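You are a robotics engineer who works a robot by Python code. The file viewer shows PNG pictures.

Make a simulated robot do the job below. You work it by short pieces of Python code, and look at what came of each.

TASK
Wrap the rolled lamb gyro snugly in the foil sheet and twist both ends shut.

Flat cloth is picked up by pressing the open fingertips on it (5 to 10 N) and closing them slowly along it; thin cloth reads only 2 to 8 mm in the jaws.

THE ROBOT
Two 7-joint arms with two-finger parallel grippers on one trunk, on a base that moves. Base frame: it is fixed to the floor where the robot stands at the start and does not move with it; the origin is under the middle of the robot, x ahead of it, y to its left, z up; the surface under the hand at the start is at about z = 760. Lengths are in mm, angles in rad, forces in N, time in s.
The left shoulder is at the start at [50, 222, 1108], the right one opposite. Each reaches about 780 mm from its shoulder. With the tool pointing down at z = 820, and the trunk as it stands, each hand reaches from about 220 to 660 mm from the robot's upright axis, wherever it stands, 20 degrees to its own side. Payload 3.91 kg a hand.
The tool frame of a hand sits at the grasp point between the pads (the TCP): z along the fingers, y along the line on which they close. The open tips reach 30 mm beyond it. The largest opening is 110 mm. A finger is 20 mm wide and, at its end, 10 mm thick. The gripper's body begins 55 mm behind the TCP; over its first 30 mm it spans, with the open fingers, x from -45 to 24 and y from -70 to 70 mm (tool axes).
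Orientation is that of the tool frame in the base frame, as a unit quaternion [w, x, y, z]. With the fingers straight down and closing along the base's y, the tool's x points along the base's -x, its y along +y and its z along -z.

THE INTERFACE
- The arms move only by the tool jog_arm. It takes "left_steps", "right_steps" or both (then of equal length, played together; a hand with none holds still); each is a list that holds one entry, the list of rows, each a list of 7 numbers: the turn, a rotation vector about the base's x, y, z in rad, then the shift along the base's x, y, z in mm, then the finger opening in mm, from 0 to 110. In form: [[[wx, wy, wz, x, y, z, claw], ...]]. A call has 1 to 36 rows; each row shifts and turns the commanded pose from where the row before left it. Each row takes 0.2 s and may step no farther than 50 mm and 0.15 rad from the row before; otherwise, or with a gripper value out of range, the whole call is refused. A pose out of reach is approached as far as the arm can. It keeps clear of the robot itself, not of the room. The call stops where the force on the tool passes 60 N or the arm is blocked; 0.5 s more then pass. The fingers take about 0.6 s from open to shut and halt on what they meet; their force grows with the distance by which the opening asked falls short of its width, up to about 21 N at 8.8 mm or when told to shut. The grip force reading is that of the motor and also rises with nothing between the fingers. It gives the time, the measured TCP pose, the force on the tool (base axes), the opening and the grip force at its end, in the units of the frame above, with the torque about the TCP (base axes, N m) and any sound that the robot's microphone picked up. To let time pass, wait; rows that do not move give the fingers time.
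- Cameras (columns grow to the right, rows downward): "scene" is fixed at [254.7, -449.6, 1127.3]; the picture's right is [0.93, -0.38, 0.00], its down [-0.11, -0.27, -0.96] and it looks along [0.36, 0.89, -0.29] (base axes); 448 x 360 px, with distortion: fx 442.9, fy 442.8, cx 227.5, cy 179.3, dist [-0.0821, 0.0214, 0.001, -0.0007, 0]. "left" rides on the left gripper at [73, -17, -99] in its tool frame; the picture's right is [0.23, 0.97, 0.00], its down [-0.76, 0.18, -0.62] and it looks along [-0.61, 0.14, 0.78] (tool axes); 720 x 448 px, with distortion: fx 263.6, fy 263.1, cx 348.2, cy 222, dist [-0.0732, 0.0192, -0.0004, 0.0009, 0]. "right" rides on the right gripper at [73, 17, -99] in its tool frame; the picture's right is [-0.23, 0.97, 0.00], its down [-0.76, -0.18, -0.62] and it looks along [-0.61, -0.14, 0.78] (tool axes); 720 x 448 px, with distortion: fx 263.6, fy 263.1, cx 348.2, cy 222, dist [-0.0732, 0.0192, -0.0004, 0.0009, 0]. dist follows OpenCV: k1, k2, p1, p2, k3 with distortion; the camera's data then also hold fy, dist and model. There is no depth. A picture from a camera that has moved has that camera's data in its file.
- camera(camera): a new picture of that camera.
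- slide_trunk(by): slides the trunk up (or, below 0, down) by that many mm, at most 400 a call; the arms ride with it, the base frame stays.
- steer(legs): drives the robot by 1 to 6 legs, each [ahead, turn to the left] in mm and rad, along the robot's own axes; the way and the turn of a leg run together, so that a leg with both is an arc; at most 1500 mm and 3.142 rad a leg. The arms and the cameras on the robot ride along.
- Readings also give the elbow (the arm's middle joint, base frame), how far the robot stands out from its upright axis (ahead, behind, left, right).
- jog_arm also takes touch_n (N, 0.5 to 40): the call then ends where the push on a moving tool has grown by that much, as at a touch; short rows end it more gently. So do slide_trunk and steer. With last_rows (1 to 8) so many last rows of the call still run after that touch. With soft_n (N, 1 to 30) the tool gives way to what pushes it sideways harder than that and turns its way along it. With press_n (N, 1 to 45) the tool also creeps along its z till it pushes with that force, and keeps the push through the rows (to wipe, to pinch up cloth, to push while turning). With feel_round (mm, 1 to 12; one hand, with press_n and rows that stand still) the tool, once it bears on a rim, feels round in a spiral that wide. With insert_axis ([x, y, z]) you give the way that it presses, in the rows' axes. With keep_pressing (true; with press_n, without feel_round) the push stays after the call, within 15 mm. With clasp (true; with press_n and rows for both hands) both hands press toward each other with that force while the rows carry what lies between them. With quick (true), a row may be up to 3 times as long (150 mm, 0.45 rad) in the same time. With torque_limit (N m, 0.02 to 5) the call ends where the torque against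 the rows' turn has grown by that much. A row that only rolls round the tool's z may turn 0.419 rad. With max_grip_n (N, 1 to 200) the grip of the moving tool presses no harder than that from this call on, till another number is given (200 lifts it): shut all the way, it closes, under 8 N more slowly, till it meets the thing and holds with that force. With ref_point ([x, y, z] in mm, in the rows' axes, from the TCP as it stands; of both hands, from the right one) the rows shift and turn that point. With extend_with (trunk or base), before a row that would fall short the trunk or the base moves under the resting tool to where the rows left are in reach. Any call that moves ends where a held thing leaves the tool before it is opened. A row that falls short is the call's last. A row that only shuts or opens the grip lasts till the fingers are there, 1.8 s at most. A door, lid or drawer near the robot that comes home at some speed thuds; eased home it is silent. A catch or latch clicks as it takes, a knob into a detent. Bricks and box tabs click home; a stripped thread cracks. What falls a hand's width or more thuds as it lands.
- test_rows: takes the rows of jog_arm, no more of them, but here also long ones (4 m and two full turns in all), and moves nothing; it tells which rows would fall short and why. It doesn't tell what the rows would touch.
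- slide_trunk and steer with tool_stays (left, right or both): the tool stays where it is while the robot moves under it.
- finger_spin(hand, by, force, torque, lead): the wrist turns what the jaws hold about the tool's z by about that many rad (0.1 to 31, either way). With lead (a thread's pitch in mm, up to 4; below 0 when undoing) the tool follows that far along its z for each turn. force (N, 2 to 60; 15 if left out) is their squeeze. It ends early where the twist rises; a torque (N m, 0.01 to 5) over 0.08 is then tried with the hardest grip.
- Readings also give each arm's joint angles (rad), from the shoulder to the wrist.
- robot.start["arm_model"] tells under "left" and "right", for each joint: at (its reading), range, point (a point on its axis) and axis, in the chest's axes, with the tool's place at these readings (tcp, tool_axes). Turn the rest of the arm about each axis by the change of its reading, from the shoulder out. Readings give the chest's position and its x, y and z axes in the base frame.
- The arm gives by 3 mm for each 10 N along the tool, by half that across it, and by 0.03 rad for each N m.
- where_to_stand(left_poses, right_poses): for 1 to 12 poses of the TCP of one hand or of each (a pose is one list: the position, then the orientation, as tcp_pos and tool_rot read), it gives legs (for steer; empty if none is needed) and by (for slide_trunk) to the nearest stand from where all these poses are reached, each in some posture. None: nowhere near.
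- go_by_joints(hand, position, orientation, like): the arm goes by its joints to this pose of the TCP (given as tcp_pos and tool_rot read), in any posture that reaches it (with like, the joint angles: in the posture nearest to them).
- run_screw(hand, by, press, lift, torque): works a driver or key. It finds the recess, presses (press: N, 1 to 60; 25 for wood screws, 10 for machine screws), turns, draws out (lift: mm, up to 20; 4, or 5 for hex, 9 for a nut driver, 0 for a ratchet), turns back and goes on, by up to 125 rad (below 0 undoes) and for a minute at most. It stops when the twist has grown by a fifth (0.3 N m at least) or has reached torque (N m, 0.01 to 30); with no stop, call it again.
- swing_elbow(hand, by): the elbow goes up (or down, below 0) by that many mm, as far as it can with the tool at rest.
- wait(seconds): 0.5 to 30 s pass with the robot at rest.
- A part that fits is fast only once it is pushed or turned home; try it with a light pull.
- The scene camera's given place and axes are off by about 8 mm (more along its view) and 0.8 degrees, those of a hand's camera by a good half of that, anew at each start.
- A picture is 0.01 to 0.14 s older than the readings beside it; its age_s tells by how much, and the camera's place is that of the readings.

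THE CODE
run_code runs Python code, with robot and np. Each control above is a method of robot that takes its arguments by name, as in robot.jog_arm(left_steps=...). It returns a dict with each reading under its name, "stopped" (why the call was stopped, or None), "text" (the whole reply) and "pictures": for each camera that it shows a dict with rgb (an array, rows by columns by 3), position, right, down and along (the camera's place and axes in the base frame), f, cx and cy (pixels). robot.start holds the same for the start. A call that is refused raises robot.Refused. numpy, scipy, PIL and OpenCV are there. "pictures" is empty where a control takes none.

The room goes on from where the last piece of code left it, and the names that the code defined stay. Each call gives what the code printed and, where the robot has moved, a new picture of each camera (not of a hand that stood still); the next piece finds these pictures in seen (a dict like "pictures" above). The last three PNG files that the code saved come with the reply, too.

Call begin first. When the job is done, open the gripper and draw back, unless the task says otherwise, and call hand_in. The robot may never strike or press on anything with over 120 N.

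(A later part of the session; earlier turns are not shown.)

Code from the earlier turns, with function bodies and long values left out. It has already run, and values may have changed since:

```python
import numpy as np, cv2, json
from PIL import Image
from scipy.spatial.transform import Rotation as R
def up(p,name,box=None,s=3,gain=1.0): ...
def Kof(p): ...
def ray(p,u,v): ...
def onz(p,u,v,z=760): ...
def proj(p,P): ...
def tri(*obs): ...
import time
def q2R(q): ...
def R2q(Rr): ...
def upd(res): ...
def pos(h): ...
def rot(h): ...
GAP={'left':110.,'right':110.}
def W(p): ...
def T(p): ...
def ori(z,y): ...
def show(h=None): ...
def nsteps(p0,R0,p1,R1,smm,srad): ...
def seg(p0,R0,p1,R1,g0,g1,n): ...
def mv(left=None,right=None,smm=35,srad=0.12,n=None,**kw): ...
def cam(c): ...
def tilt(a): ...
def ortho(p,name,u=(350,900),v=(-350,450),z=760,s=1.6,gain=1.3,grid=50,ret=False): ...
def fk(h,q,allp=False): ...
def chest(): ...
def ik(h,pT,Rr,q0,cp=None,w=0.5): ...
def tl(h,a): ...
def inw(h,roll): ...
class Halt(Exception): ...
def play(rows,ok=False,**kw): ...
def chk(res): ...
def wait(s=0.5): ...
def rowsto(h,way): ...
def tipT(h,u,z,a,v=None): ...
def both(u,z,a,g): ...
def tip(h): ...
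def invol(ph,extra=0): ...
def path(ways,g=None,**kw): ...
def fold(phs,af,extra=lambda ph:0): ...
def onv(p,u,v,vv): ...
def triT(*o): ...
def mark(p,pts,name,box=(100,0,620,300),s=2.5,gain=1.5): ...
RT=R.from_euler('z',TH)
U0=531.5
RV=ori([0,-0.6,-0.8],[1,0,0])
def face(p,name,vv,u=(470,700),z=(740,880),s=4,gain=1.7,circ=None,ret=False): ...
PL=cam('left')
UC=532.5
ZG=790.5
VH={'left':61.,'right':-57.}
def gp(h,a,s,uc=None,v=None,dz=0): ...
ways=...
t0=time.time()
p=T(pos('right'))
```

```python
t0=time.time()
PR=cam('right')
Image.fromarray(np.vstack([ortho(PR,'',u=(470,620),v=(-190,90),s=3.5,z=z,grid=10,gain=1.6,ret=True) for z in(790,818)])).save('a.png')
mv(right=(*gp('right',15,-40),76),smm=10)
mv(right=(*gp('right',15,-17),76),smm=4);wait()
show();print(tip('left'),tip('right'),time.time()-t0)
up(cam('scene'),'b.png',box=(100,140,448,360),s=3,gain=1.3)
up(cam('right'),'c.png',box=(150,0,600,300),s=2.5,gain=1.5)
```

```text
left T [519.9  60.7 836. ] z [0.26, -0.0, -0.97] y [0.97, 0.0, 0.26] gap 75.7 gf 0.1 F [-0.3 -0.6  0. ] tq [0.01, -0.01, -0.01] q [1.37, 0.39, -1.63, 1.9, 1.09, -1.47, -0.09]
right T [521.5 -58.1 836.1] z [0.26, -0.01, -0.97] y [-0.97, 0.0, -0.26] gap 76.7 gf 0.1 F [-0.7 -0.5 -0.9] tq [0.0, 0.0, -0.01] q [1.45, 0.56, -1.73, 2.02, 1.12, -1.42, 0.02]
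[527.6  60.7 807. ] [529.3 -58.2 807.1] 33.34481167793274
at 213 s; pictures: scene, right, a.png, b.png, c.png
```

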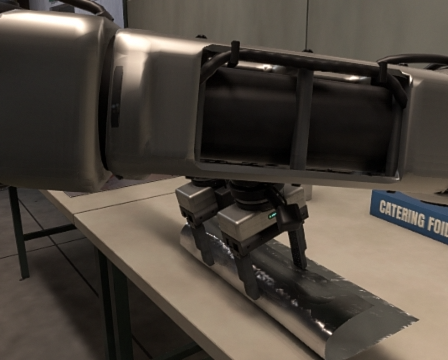

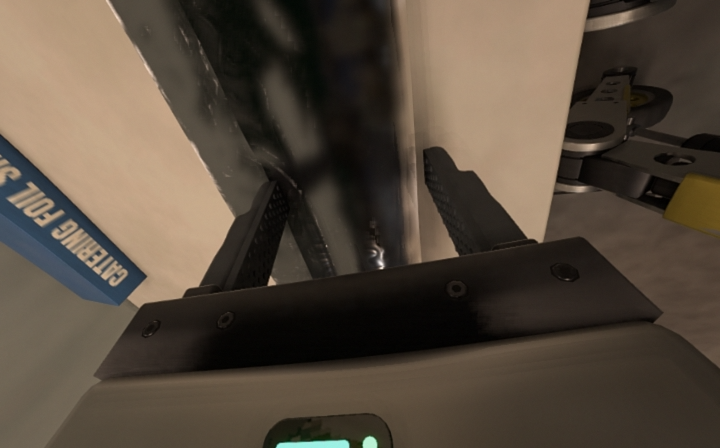

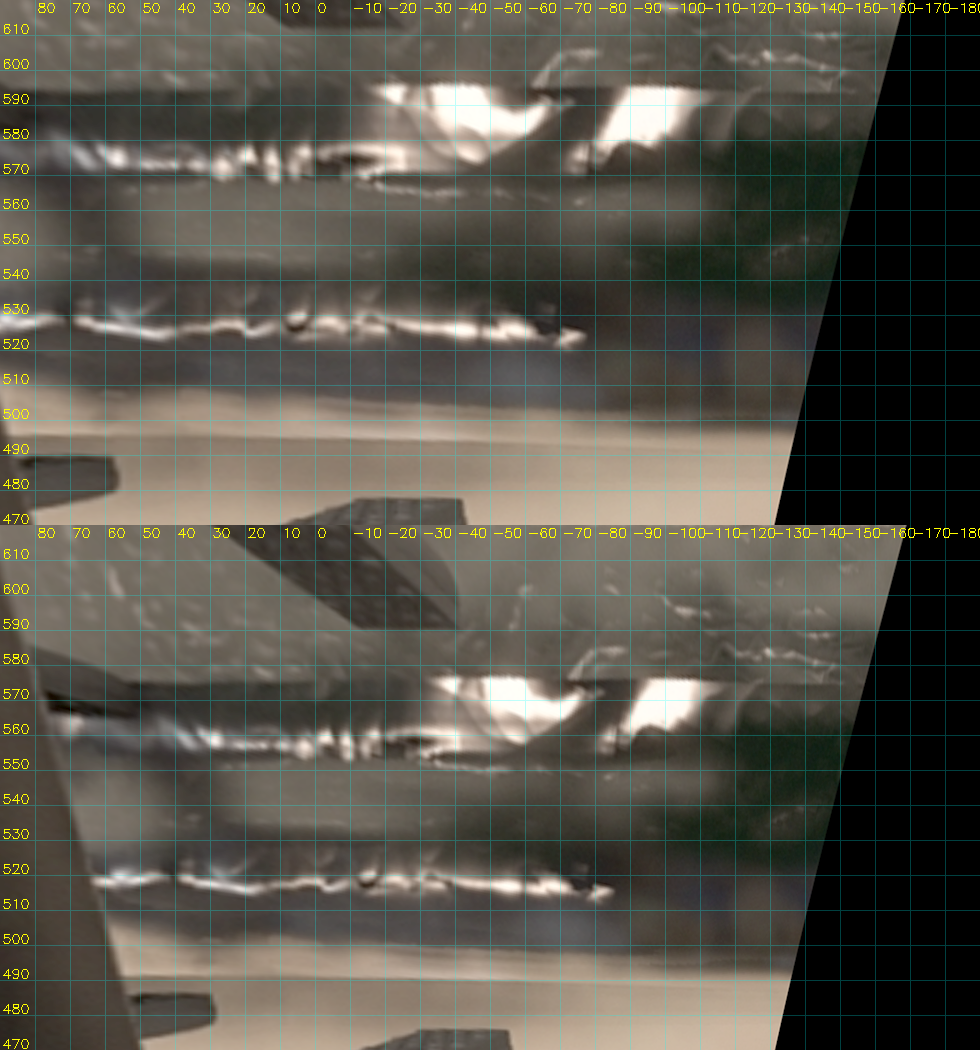

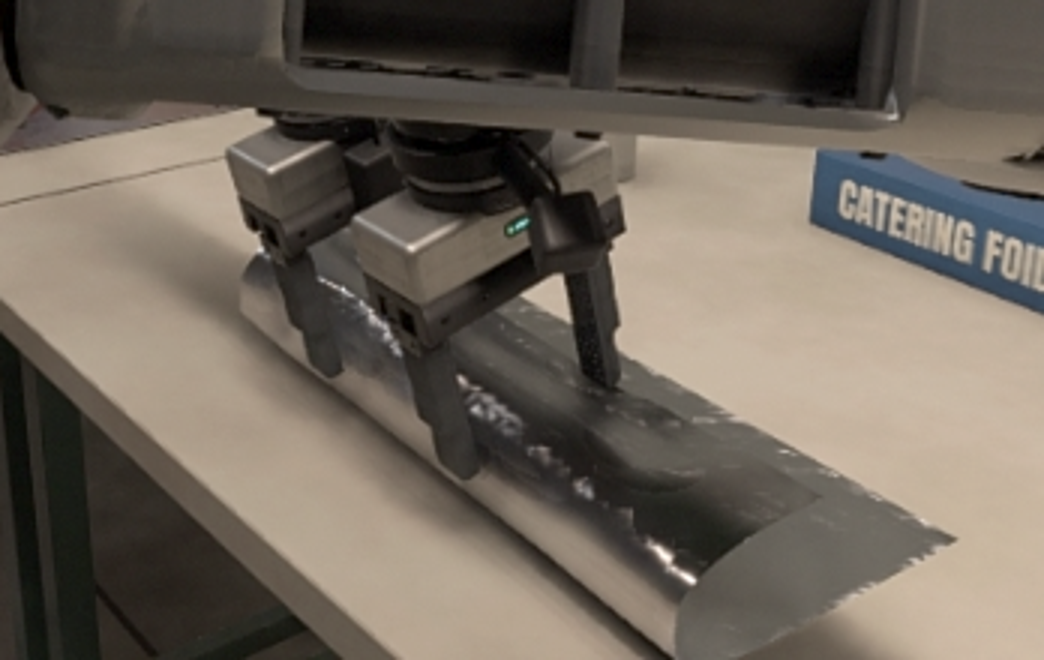

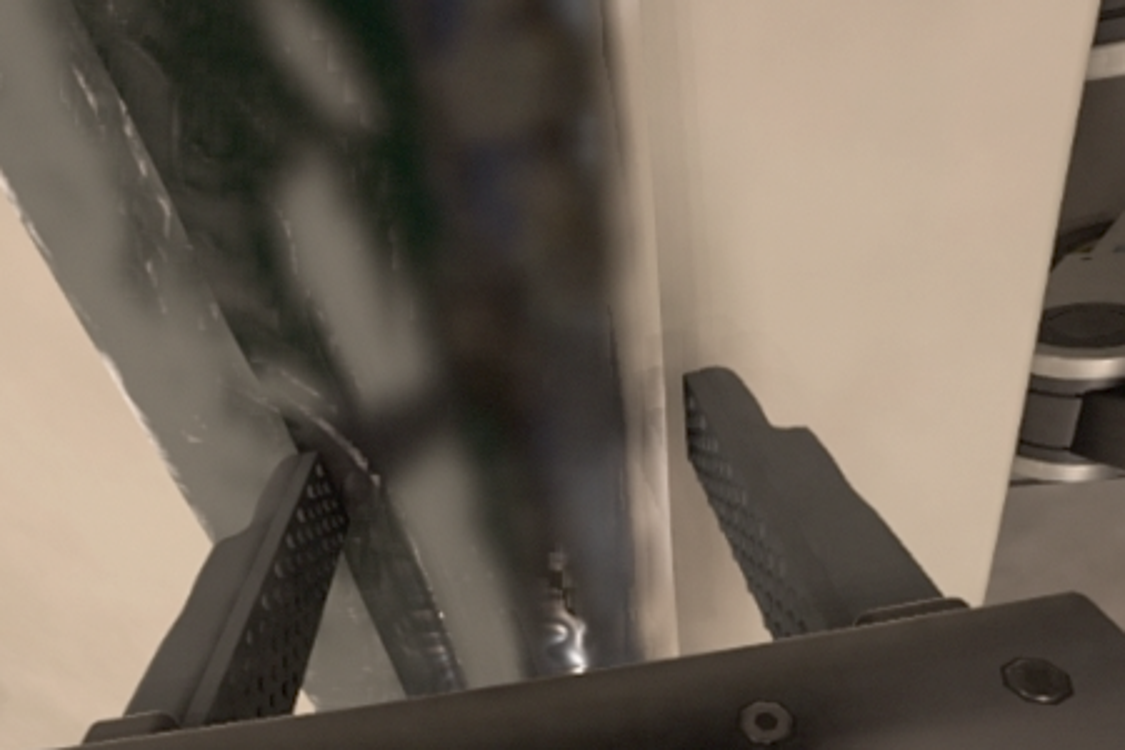

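```python
t0=time.time()
seq=[(-16,72),(-15,69),(-13,67),(-11,67),(-9,67),(-6,67),(-3,67),(0,67),(3,67),(6,67),(9,67),(9,67),(9,67)]
path({h:[(*gp(h,15,s,uc=UC+0.5),g) for s,g in seq] for h in('left','right')})
show();print(tip('left'),tip('right'),time.time()-t0)
up(cam('scene'),'a.png',box=(100,140,448,360),s=3,gain=1.3)
up(cam('left'),'b.png',box=(150,0,600,300),s=2.5,gain=1.6)
up(cam('right'),'c.png',box=(150,0,600,300),s=2.5,gain=1.6)
```

```text
left T [527.3  59.3 811.3] z [0.26, -0.0, -0.97] y [0.97, 0.0, 0.26] gap 66.9 gf 0.1 F [-0.2 -0.8 -0.5] tq [0.01, 0.0, 0.02] q [1.33, 0.38, -1.66, 1.84, 1.04, -1.42, -0.1]
right T [527.3 -56.  810.2] z [0.26, 0.0, -0.96] y [-0.96, -0.0, -0.26] gap 66.3 gf 0.1 F [-1.1 -0.7  0.2] tq [-0.01, 0.03, 0.01] q [1.4, 0.55, -1.76, 1.97, 1.05, -1.36, 0.0]
[535.1  59.2 782.3] [535.2 -55.9 781.3] 35.44495749473572
at 216 s; pictures: scene, right, left, a.png, b.png, c.png
```

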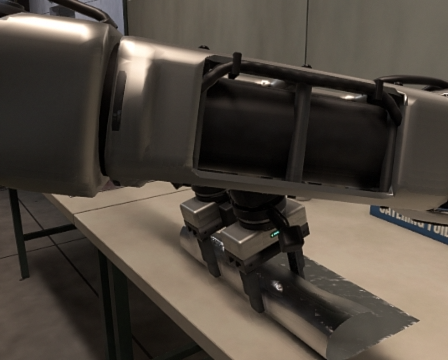

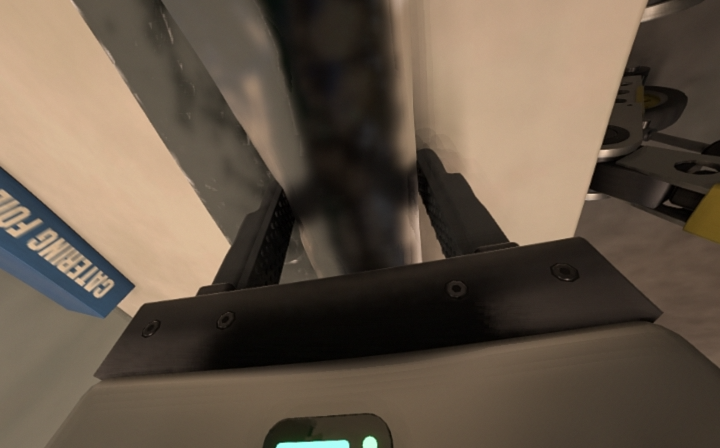

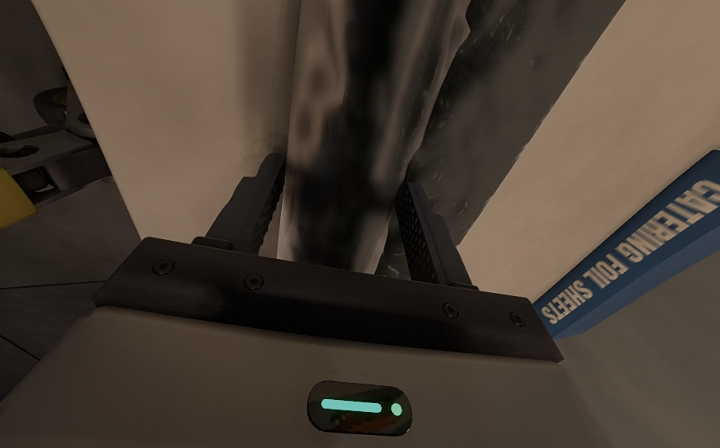

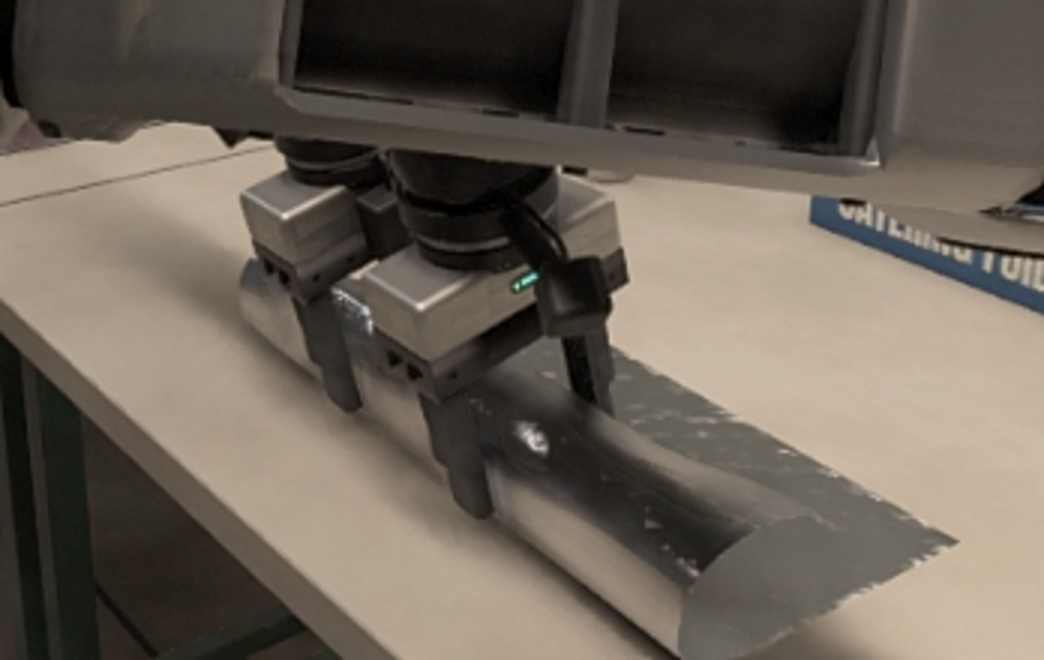

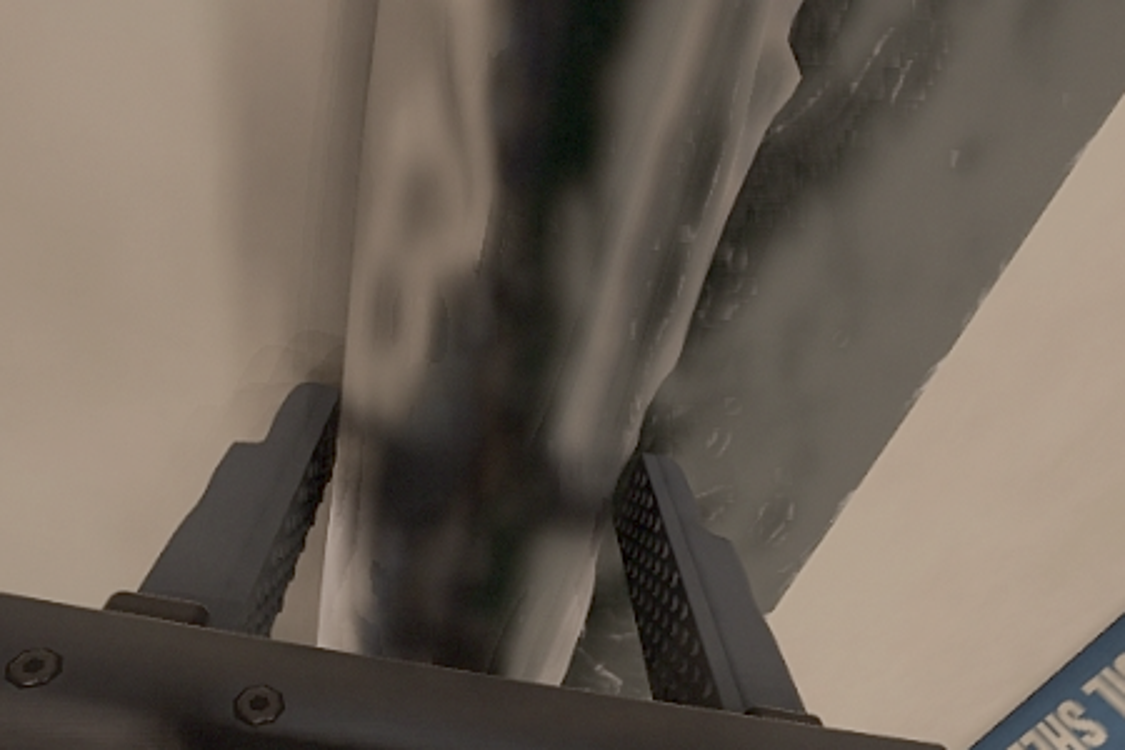

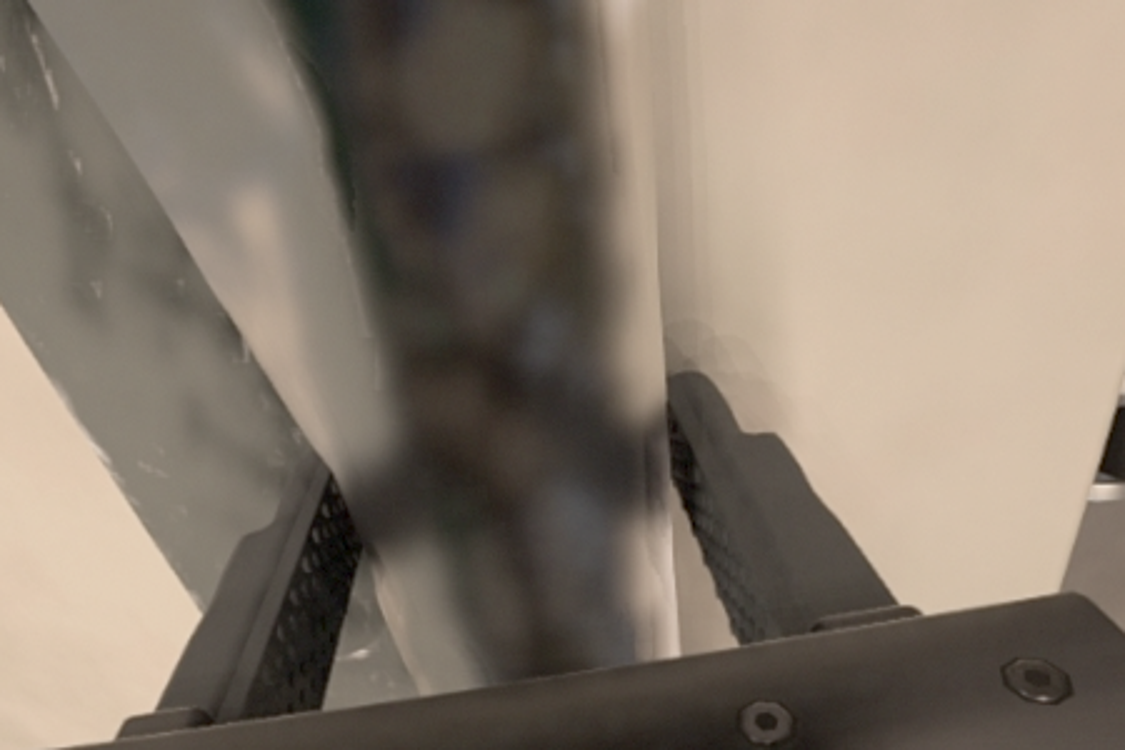

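```python
t0=time.time()
seq=[(13,9,64),(11,9,64),(9,9,64),(7,9,64),(7,9,64)]
path({h:[(*gp(h,a,s,uc=UC+0.3),g) for a,s,g in seq] for h in('left','right')})
rows=[[0,0,0,0,0,0,0]]*6
play({'left':rows,'right':rows},max_grip_n=9)
r=wait();print(r['left_mean force'],r['right_mean force'])
show();print(tip('left'),tip('right'),time.time()-t0)
PS=cam('scene');PL=cam('left');PR=cam('right')
face(PS,'a.png',-188,circ=(UC,790.5,30))
Image.fromarray(np.hstack([ortho(PL,'',u=(480,620),v=(0,160),s=4,z=790,grid=10,gain=1.7,ret=True),ortho(PR,'',u=(480,620),v=(-160,0),s=4,z=790,grid=10,gain=1.5,ret=True)])).save('b.png')
up(PS,'c.png',box=(100,140,448,360),s=3,gain=1.3)
```

```text
[-0.12, -0.4, 0.13] [-0.13, -0.1, -1.3]
left T [530.8  62.9 811.5] z [0.12, 0.0, -0.99] y [0.99, -0.0, 0.12] gap 61.2 gf 7.9 F [-0.1 -0.1 -0.9] tq [0.0, 0.03, -0.01] q [1.33, 0.36, -1.62, 1.73, 1.21, -1.45, -0.23]
right T [530.4 -58.1 811.7] z [0.12, 0.0, -0.99] y [-0.99, 0.0, -0.12] gap 64.4 gf 8.1 F [ 0.8  0.6 -2.3] tq [0.04, -0.03, -0.01] q [1.4, 0.55, -1.72, 1.87, 1.24, -1.38, -0.13]
[534.3  63.  781.7] [534.  -58.1 781.9] 54.323343992233276
at 219 s; pictures: scene, right, left, a.png, b.png, c.png
```

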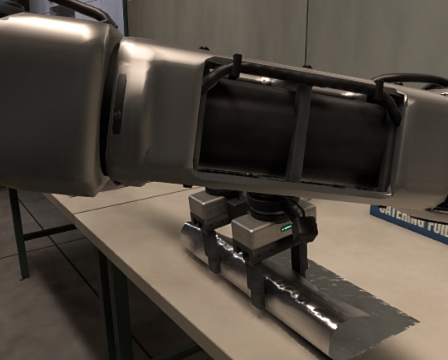

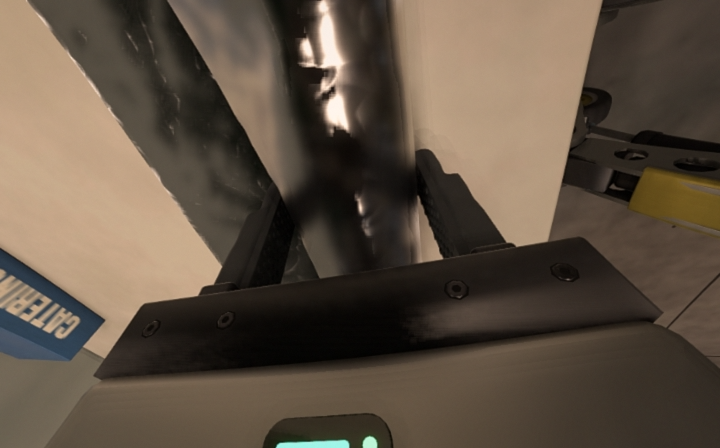

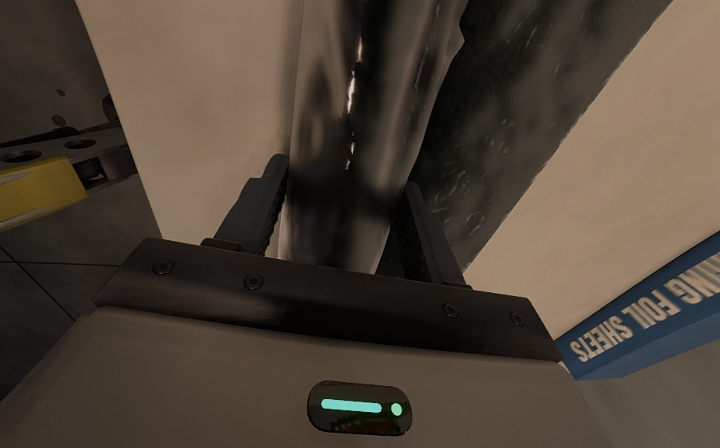

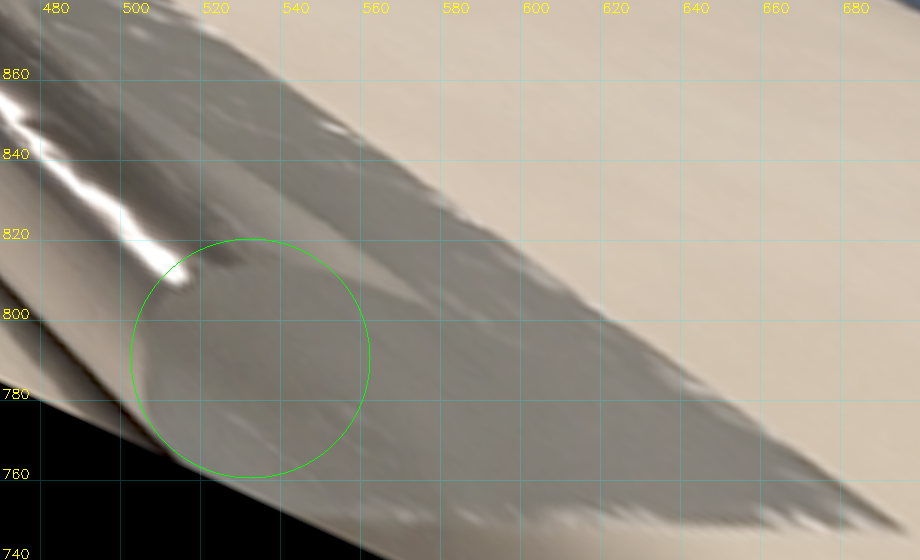

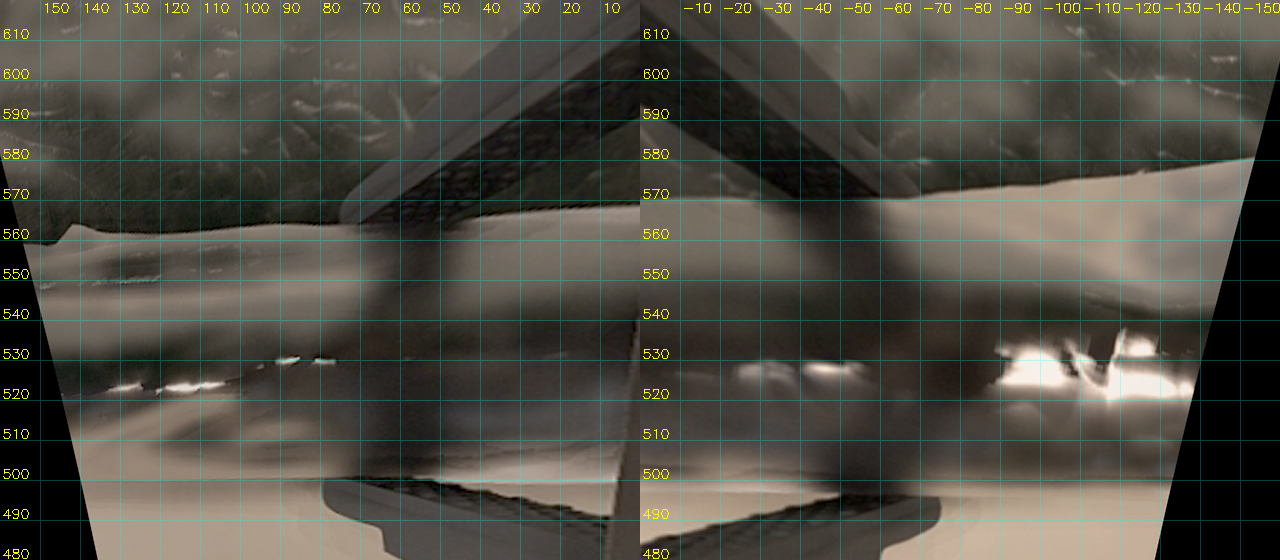

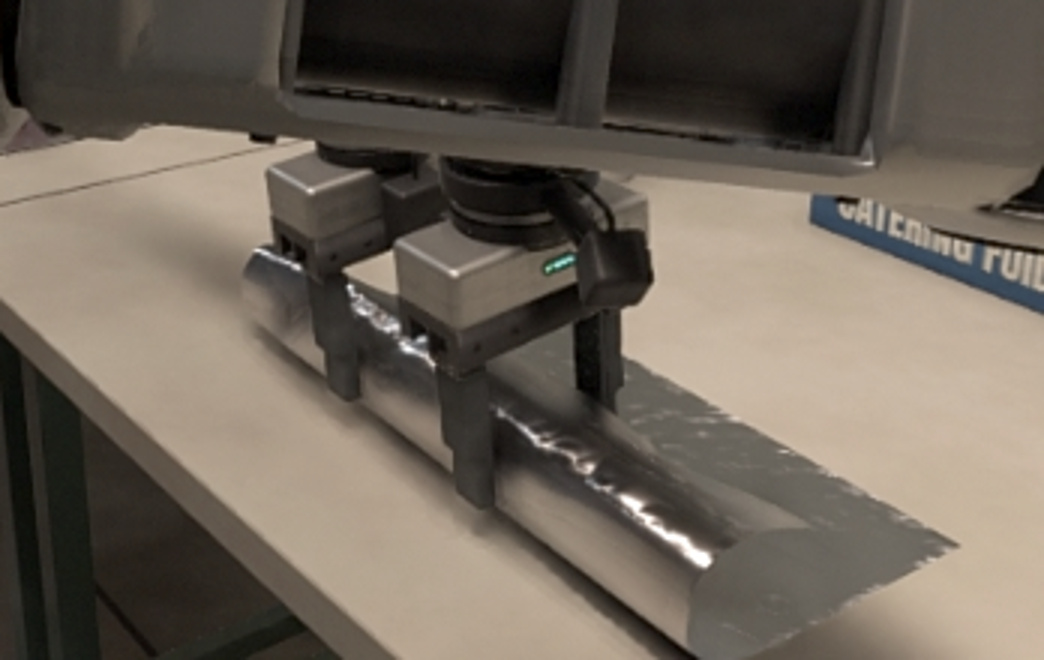

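```python
t0=time.time()
def rigid(hs,ang,shift=(0,0,0),n=8,c=None,hold=2,**kw):
    "turn hands rigidly about the v axis through c (forward roll = +ang deg), with a shift"
    c=np.array([UC,0,ZG]) if c is None else np.array(c,float)
    ways={}
    for h in hs:
        p0=T(pos(h));R0=rot(h);w=[]
        for i in list(range(1,n+1))+[n]*hold:
            f=i/n;Q=R.from_euler('y',ang*f,degrees=True)
            w.append((c+Q.apply(p0-c)+np.array(shift)*f,RT*Q*RT.inv()*R0,GAP[h]))
        ways[h]=w
    return path(ways,**kw)
BH=('left','right')
rigid(BH,0,(0,0,2.5),n=2,hold=1)
rigid(BH,36,(0,0,0),n=9,c=[533,0,793]);r=wait();print(r['left_mean force'],r['right_mean force'])
show();print(tip('left'),tip('right'),time.time()-t0)
PS=cam('scene');PL=cam('left');PR=cam('right')
up(PS,'a.png',box=(100,140,448,360),s=3,gain=1.3)
up(PL,'b.png',box=(150,0,600,300),s=2.5,gain=1.6)
up(PR,'c.png',box=(150,0,600,300),s=2.5,gain=1.6)
```

```text
[-0.91, -0.76, -1.15] [0.82, 0.93, -2.03]
left T [544.1  61.8 810.7] z [-0.49, -0.0, -0.87] y [0.87, -0.01, -0.49] gap 60.9 gf 7.8 F [-0.5 -0.9 -0.9] tq [-0.07, 0.09, -0.08] q [1.28, 0.12, -1.51, 1.02, 1.69, -1.77, -0.71]
right T [543.5 -57.3 811.3] z [-0.49, 0.01, -0.87] y [-0.87, 0.01, 0.49] gap 63.9 gf 8.6 F [ 1.4  1.6 -2. ] tq [0.0, -0.15, -0.04] q [1.33, 0.35, -1.61, 1.23, 1.81, -1.67, -0.62]
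[529.5  61.7 784.5] [528.9 -57.1 785.1] 62.68003487586975
at 223 s; pictures: scene, right, left, a.png, b.png, c.png
```

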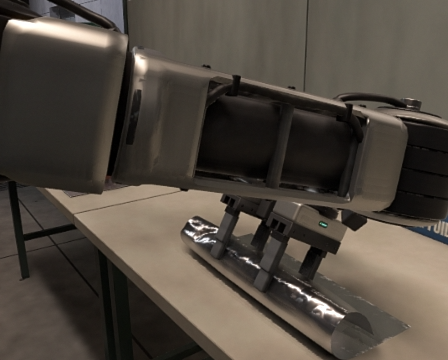

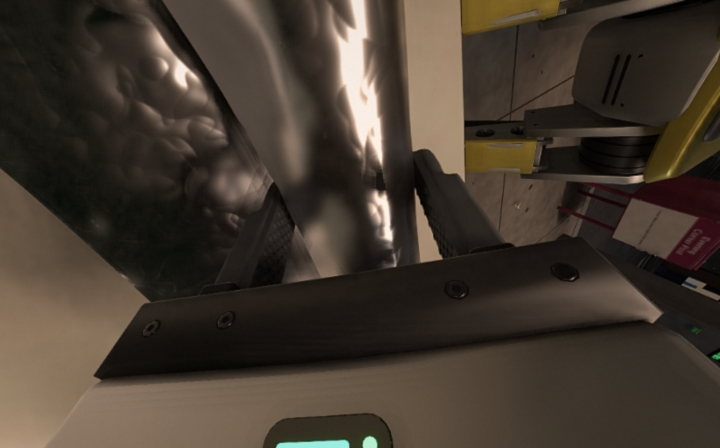

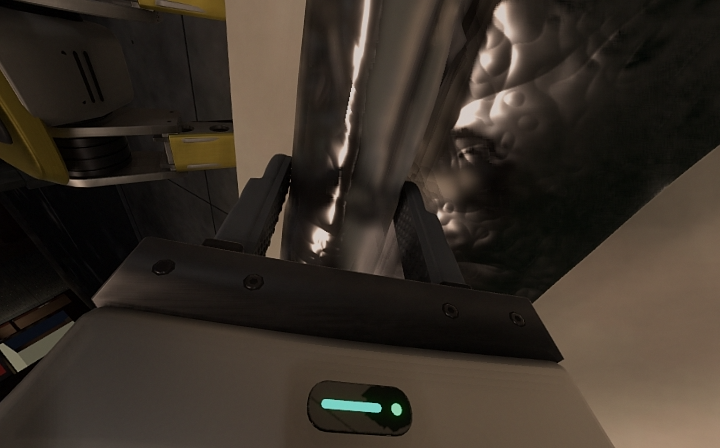

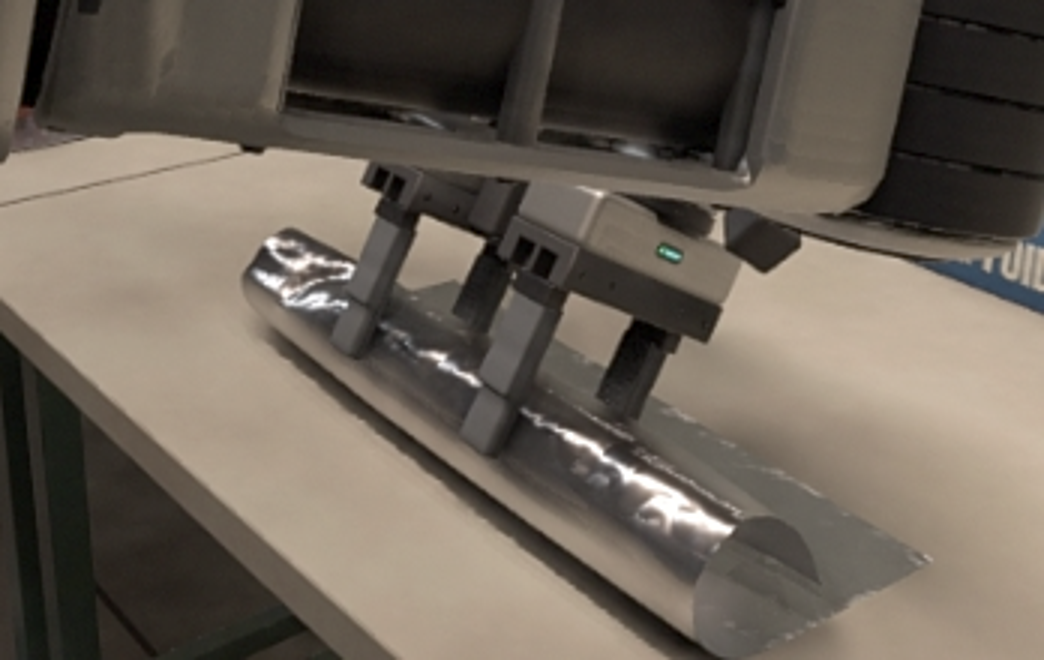

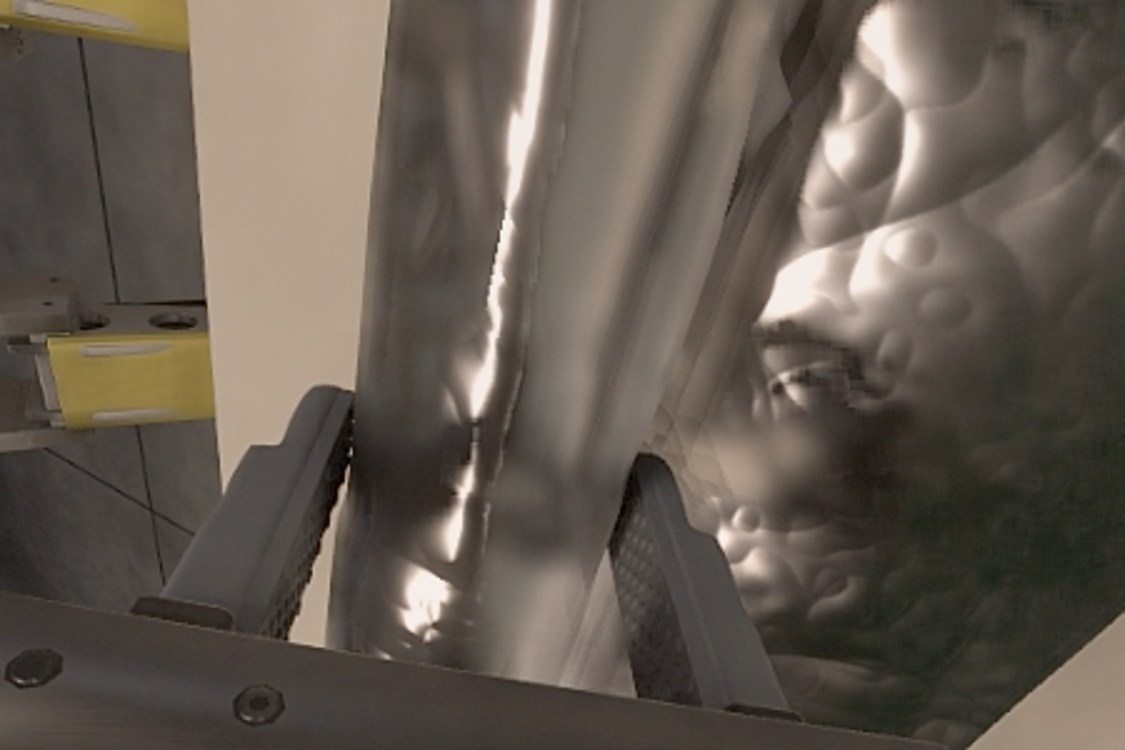

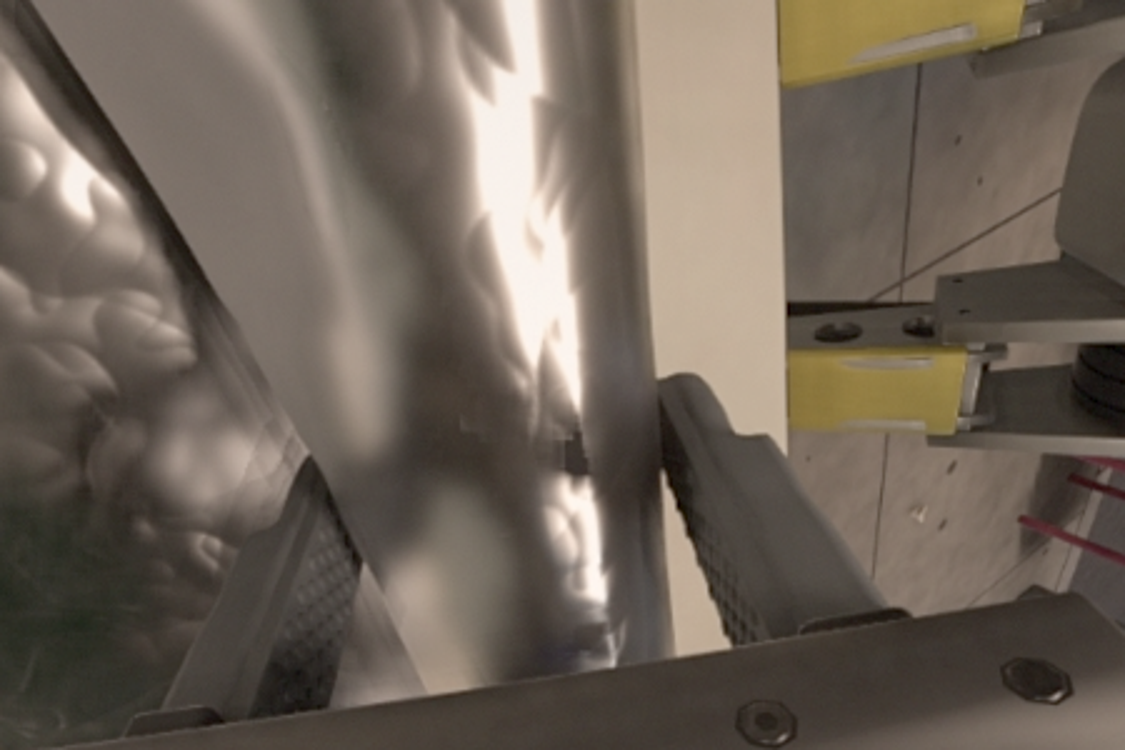

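```python
t0=time.time()
play({'right':[[0,0,0,0,0,0,g] for g in(68,70,70,70)]})
zt=T(rot('right').apply([0,0,1]))
mv(right=(T(pos('right'))-zt*15,None,72),smm=5)
mv(right=(T(pos('right'))-zt*45+[0,-10,0],None,90),smm=12)
mv(right=([560,-170,910],tl('right',-10),110),smm=25)
RVr=ori([0,0.68,-0.73],[-1,0,0])
mv(right=([545,-270,835],RVr,110),smm=25);wait()
show();print(time.time()-t0)
PR=cam('right')
Image.fromarray(np.vstack([face(PR,'',-190,circ=(533,791,31),ret=True),face(PR,'',-78,circ=(533,791,31),ret=True)])).save('b.png')
up(cam('scene'),'a.png',box=(100,140,448,360),s=3,gain=1.3)
```

```text
left T [544.3  61.8 811. ] z [-0.48, -0.0, -0.88] y [0.88, -0.0, -0.48] gap 60.0 gf 8.2 F [ 0.8  0.9 -1.2] tq [0.02, -0.04, -0.03] q [1.27, 0.12, -1.51, 1.02, 1.69, -1.77, -0.71]
right T [ 545.3 -269.5  832.4] z [0.0, 0.68, -0.73] y [-1.0, 0.0, -0.0] gap 110.2 gf 0.0 F [-0.8  0.2  0.1] tq [-0.02, 0.03, -0.01] q [1.05, 1.28, -1.37, 1.61, 2.2, -1.09, -1.49]
156.38499879837036
at 235 s; pictures: scene, right, b.png, a.png
```

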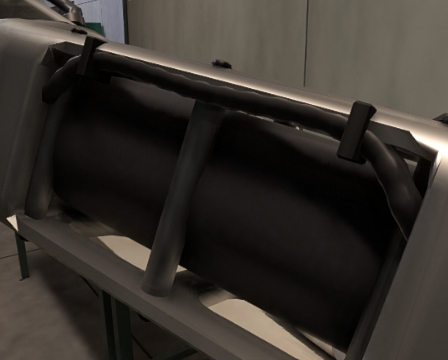

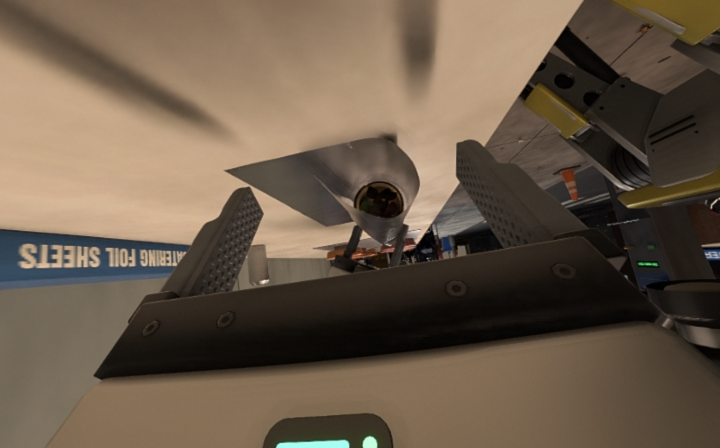

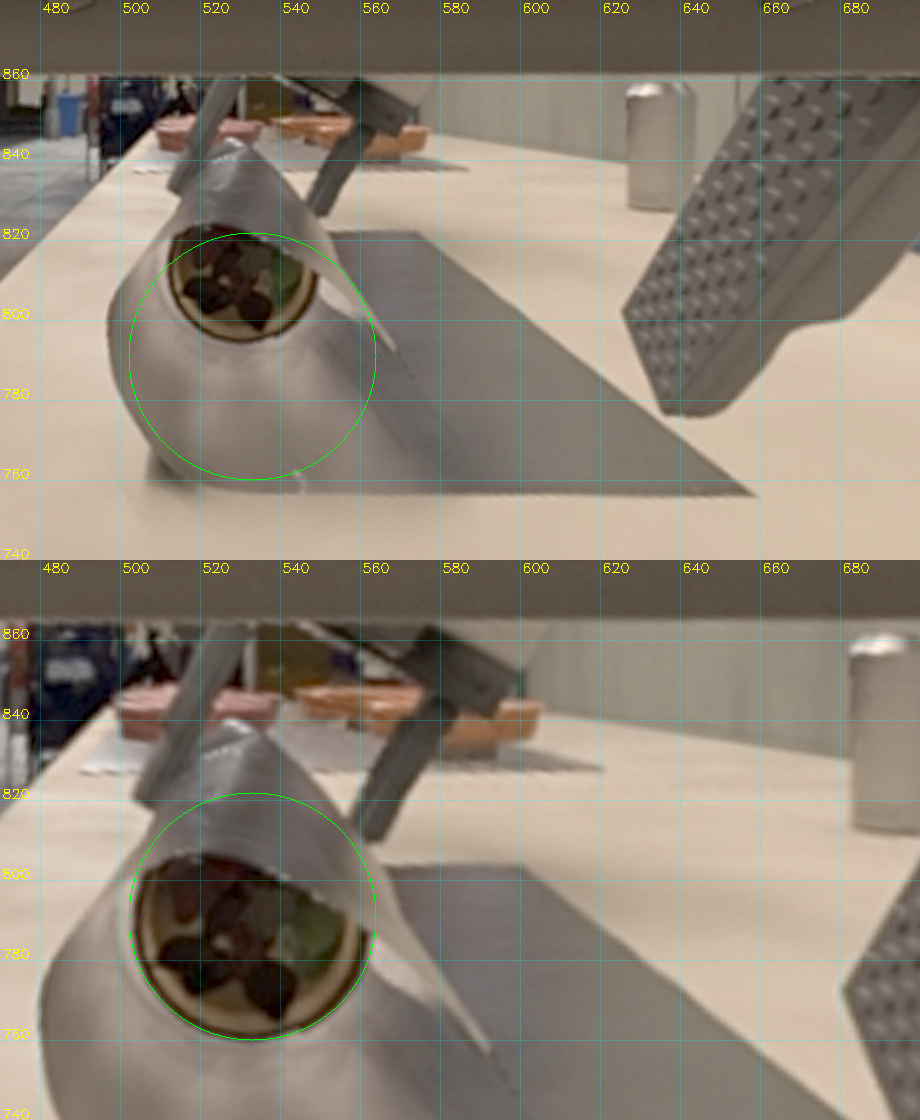

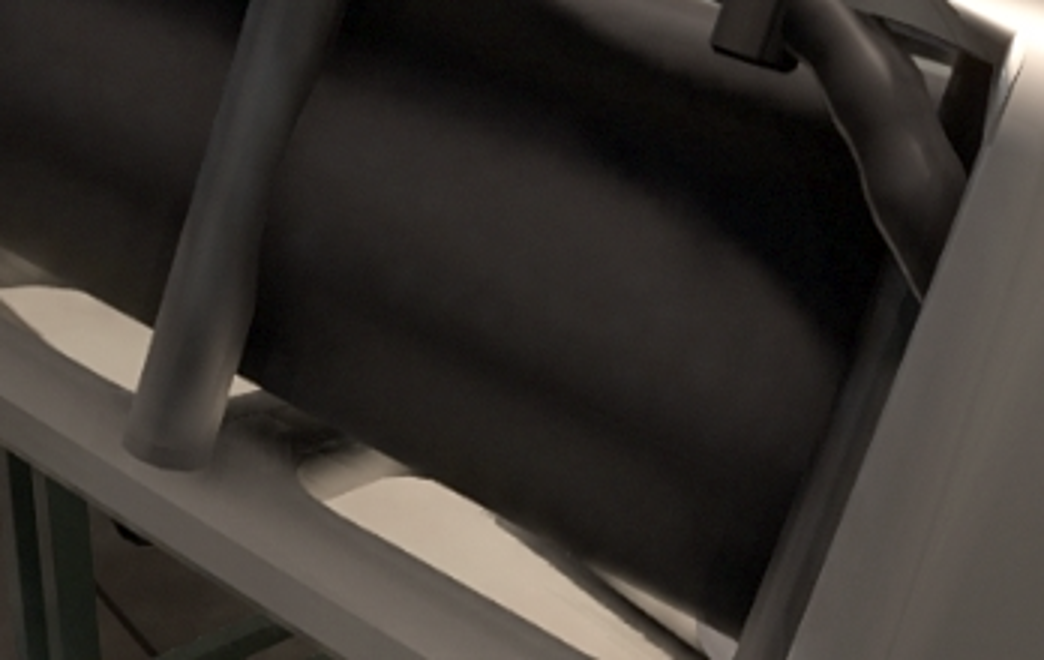

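```python
t0=time.time()
UC=533.;ZG=791.5
mv(right=([540,-220,900],ori([0,0.3,-1],[-1,0,0]),100),smm=30)
mv(right=(*gp('right',8,-70),96),smm=30)
mv(right=(*gp('right',8,-5),92),smm=12)
seq=[(8,2,84),(8,6,76),(7,9,70),(5,9,68),(3,9,68),(1,9,68),(0,9,68),(0,9,68)]
path({'right':[(*gp('right',a,s),g) for a,s,g in seq]})
play({'right':[[0,0,0,0,0,0,0]]*6},max_grip_n=9)
show();print(tip('left'),tip('right'),time.time()-t0)
up(cam('scene'),'a.png',box=(100,140,448,360),s=3,gain=1.3)
```

```text
left T [544.2  61.8 811. ] z [-0.48, -0.0, -0.88] y [0.88, -0.0, -0.48] gap 60.3 gf 7.5 F [-0.4  0.8 -1.6] tq [0.0, -0.05, -0.05] q [1.28, 0.12, -1.53, 1.03, 1.7, -1.76, -0.71]
right T [533.5 -57.6 810.1] z [-0.0, -0.01, -1.0] y [-1.0, 0.01, 0.0] gap 63.8 gf 8.0 F [ 0.3 -0.1  1.3] tq [-0.03, 0.0, 0.01] q [1.36, 0.52, -1.66, 1.76, 1.36, -1.42, -0.24]
[529.8  61.7 784.7] [533.5 -57.8 780.1] 177.2279999256134
at 246 s; pictures: scene, right, a.png
```

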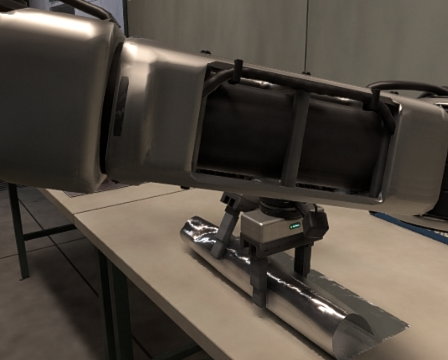

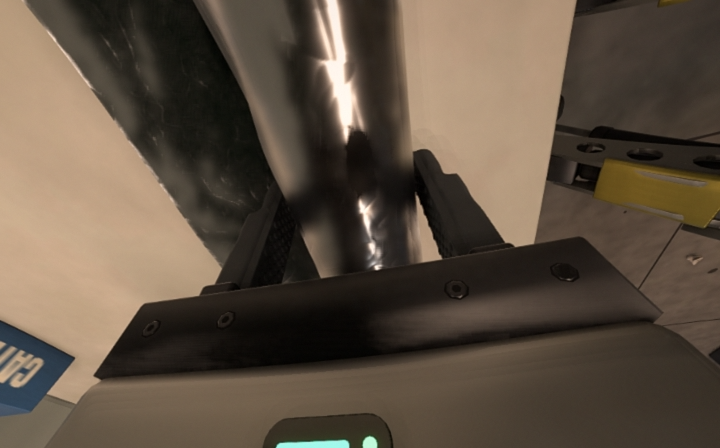

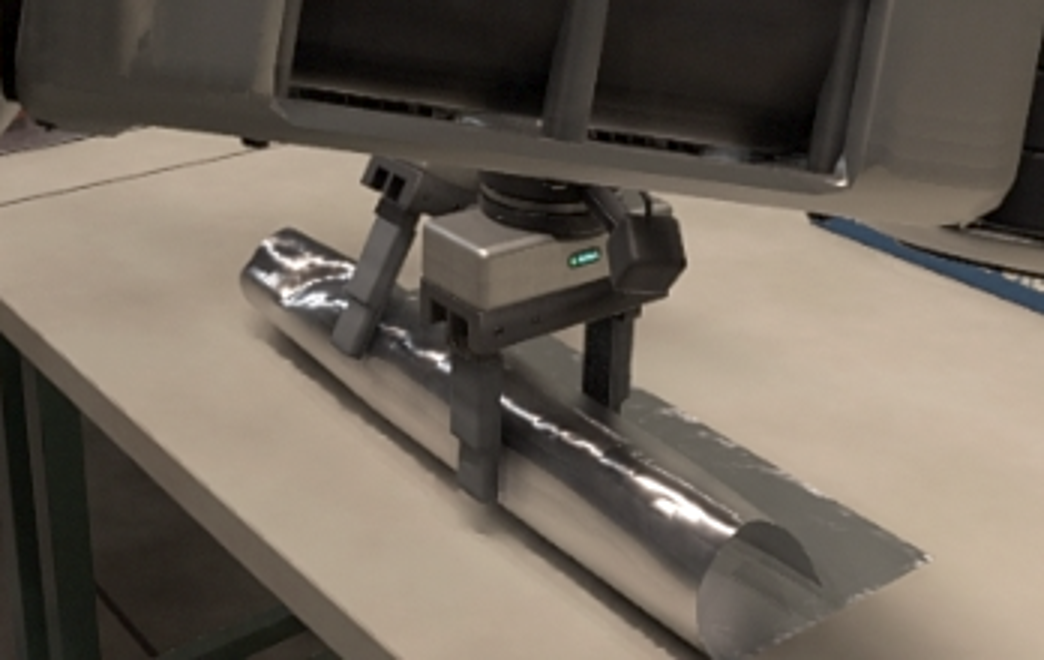

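```python
t0=time.time()
def regrip(h,a1,g,s=9,f=9,s0=None):
    zt=T(rot(h).apply([0,0,1]));a0=np.degrees(np.arctan2(zt[0],-zt[2]))
    n=max(2,int(np.ceil(abs(a1-a0)/7)))
    p=T(pos(h));Rr=rot(h)
    way=[(p,Rr,g),(p,Rr,g)]+[(*gp(h,a0+(a1-a0)*i/n,s),g) for i in range(1,n+1)]+[(*gp(h,a1,s),g)]*2
    path({h:way})
    play({h:[[0,0,0,0,0,0,0]]*4},max_grip_n=f)
regrip('left',0,67)
show();print(tip('left'),tip('right'))
rigid(BH,30,(0,0,1.5),n=8,c=[533.5,0,791.5]);r=wait();print(r['left_mean force'],r['right_mean force'])
show();print(tip('left'),tip('right'),time.time()-t0)
PS=cam('scene');PL=cam('left');PR=cam('right')
up(PS,'a.png',box=(100,140,448,360),s=3,gain=1.3)
up(PL,'b.png',box=(150,0,600,300),s=2,gain=1.6)
up(PR,'c.png',box=(150,0,600,300),s=2,gain=1.6)
```

```text
left T [530.8  61.6 813.5] z [-0.0, -0.0, -1.0] y [1.0, 0.01, -0.0] gap 60.9 gf 7.7 F [ 1.7 -0.9 -1.5] tq [-0.04, -0.01, 0.03] q [1.33, 0.34, -1.61, 1.63, 1.34, -1.47, -0.32]
right T [533.1 -57.6 809.9] z [0.0, -0.01, -1.0] y [-1.0, 0.0, -0.0] gap 63.8 gf 7.9 F [-1.3  0.7  1.1] tq [-0.03, -0.03, 0.1] q [1.36, 0.52, -1.66, 1.76, 1.35, -1.42, -0.24]
[530.7  61.6 783.5] [533.2 -57.8 779.9]
[1.04, -2.61, -0.36] [-1.12, 2.73, -0.2]
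left T [543.1  61.4 812.4] z [-0.51, -0.0, -0.86] y [0.86, 0.0, -0.51] gap 60.5 gf 7.6 F [ 0.2 -2.5  0.7] tq [-0.06, -0.04, 0.03] q [1.28, 0.11, -1.52, 0.99, 1.72, -1.78, -0.72]
right T [543.3 -57.5 808.8] z [-0.5, -0.0, -0.86] y [-0.86, 0.01, 0.5] gap 62.9 gf 7.7 F [-1.   3.3 -0.1] tq [0.08, -0.03, -0.05] q [1.3, 0.34, -1.57, 1.2, 1.78, -1.71, -0.63]
[528.   61.3 786.5] [528.3 -57.5 782.9] 77.59803628921509
at 253 s; pictures: scene, right, a.png, b.png, c.png
```

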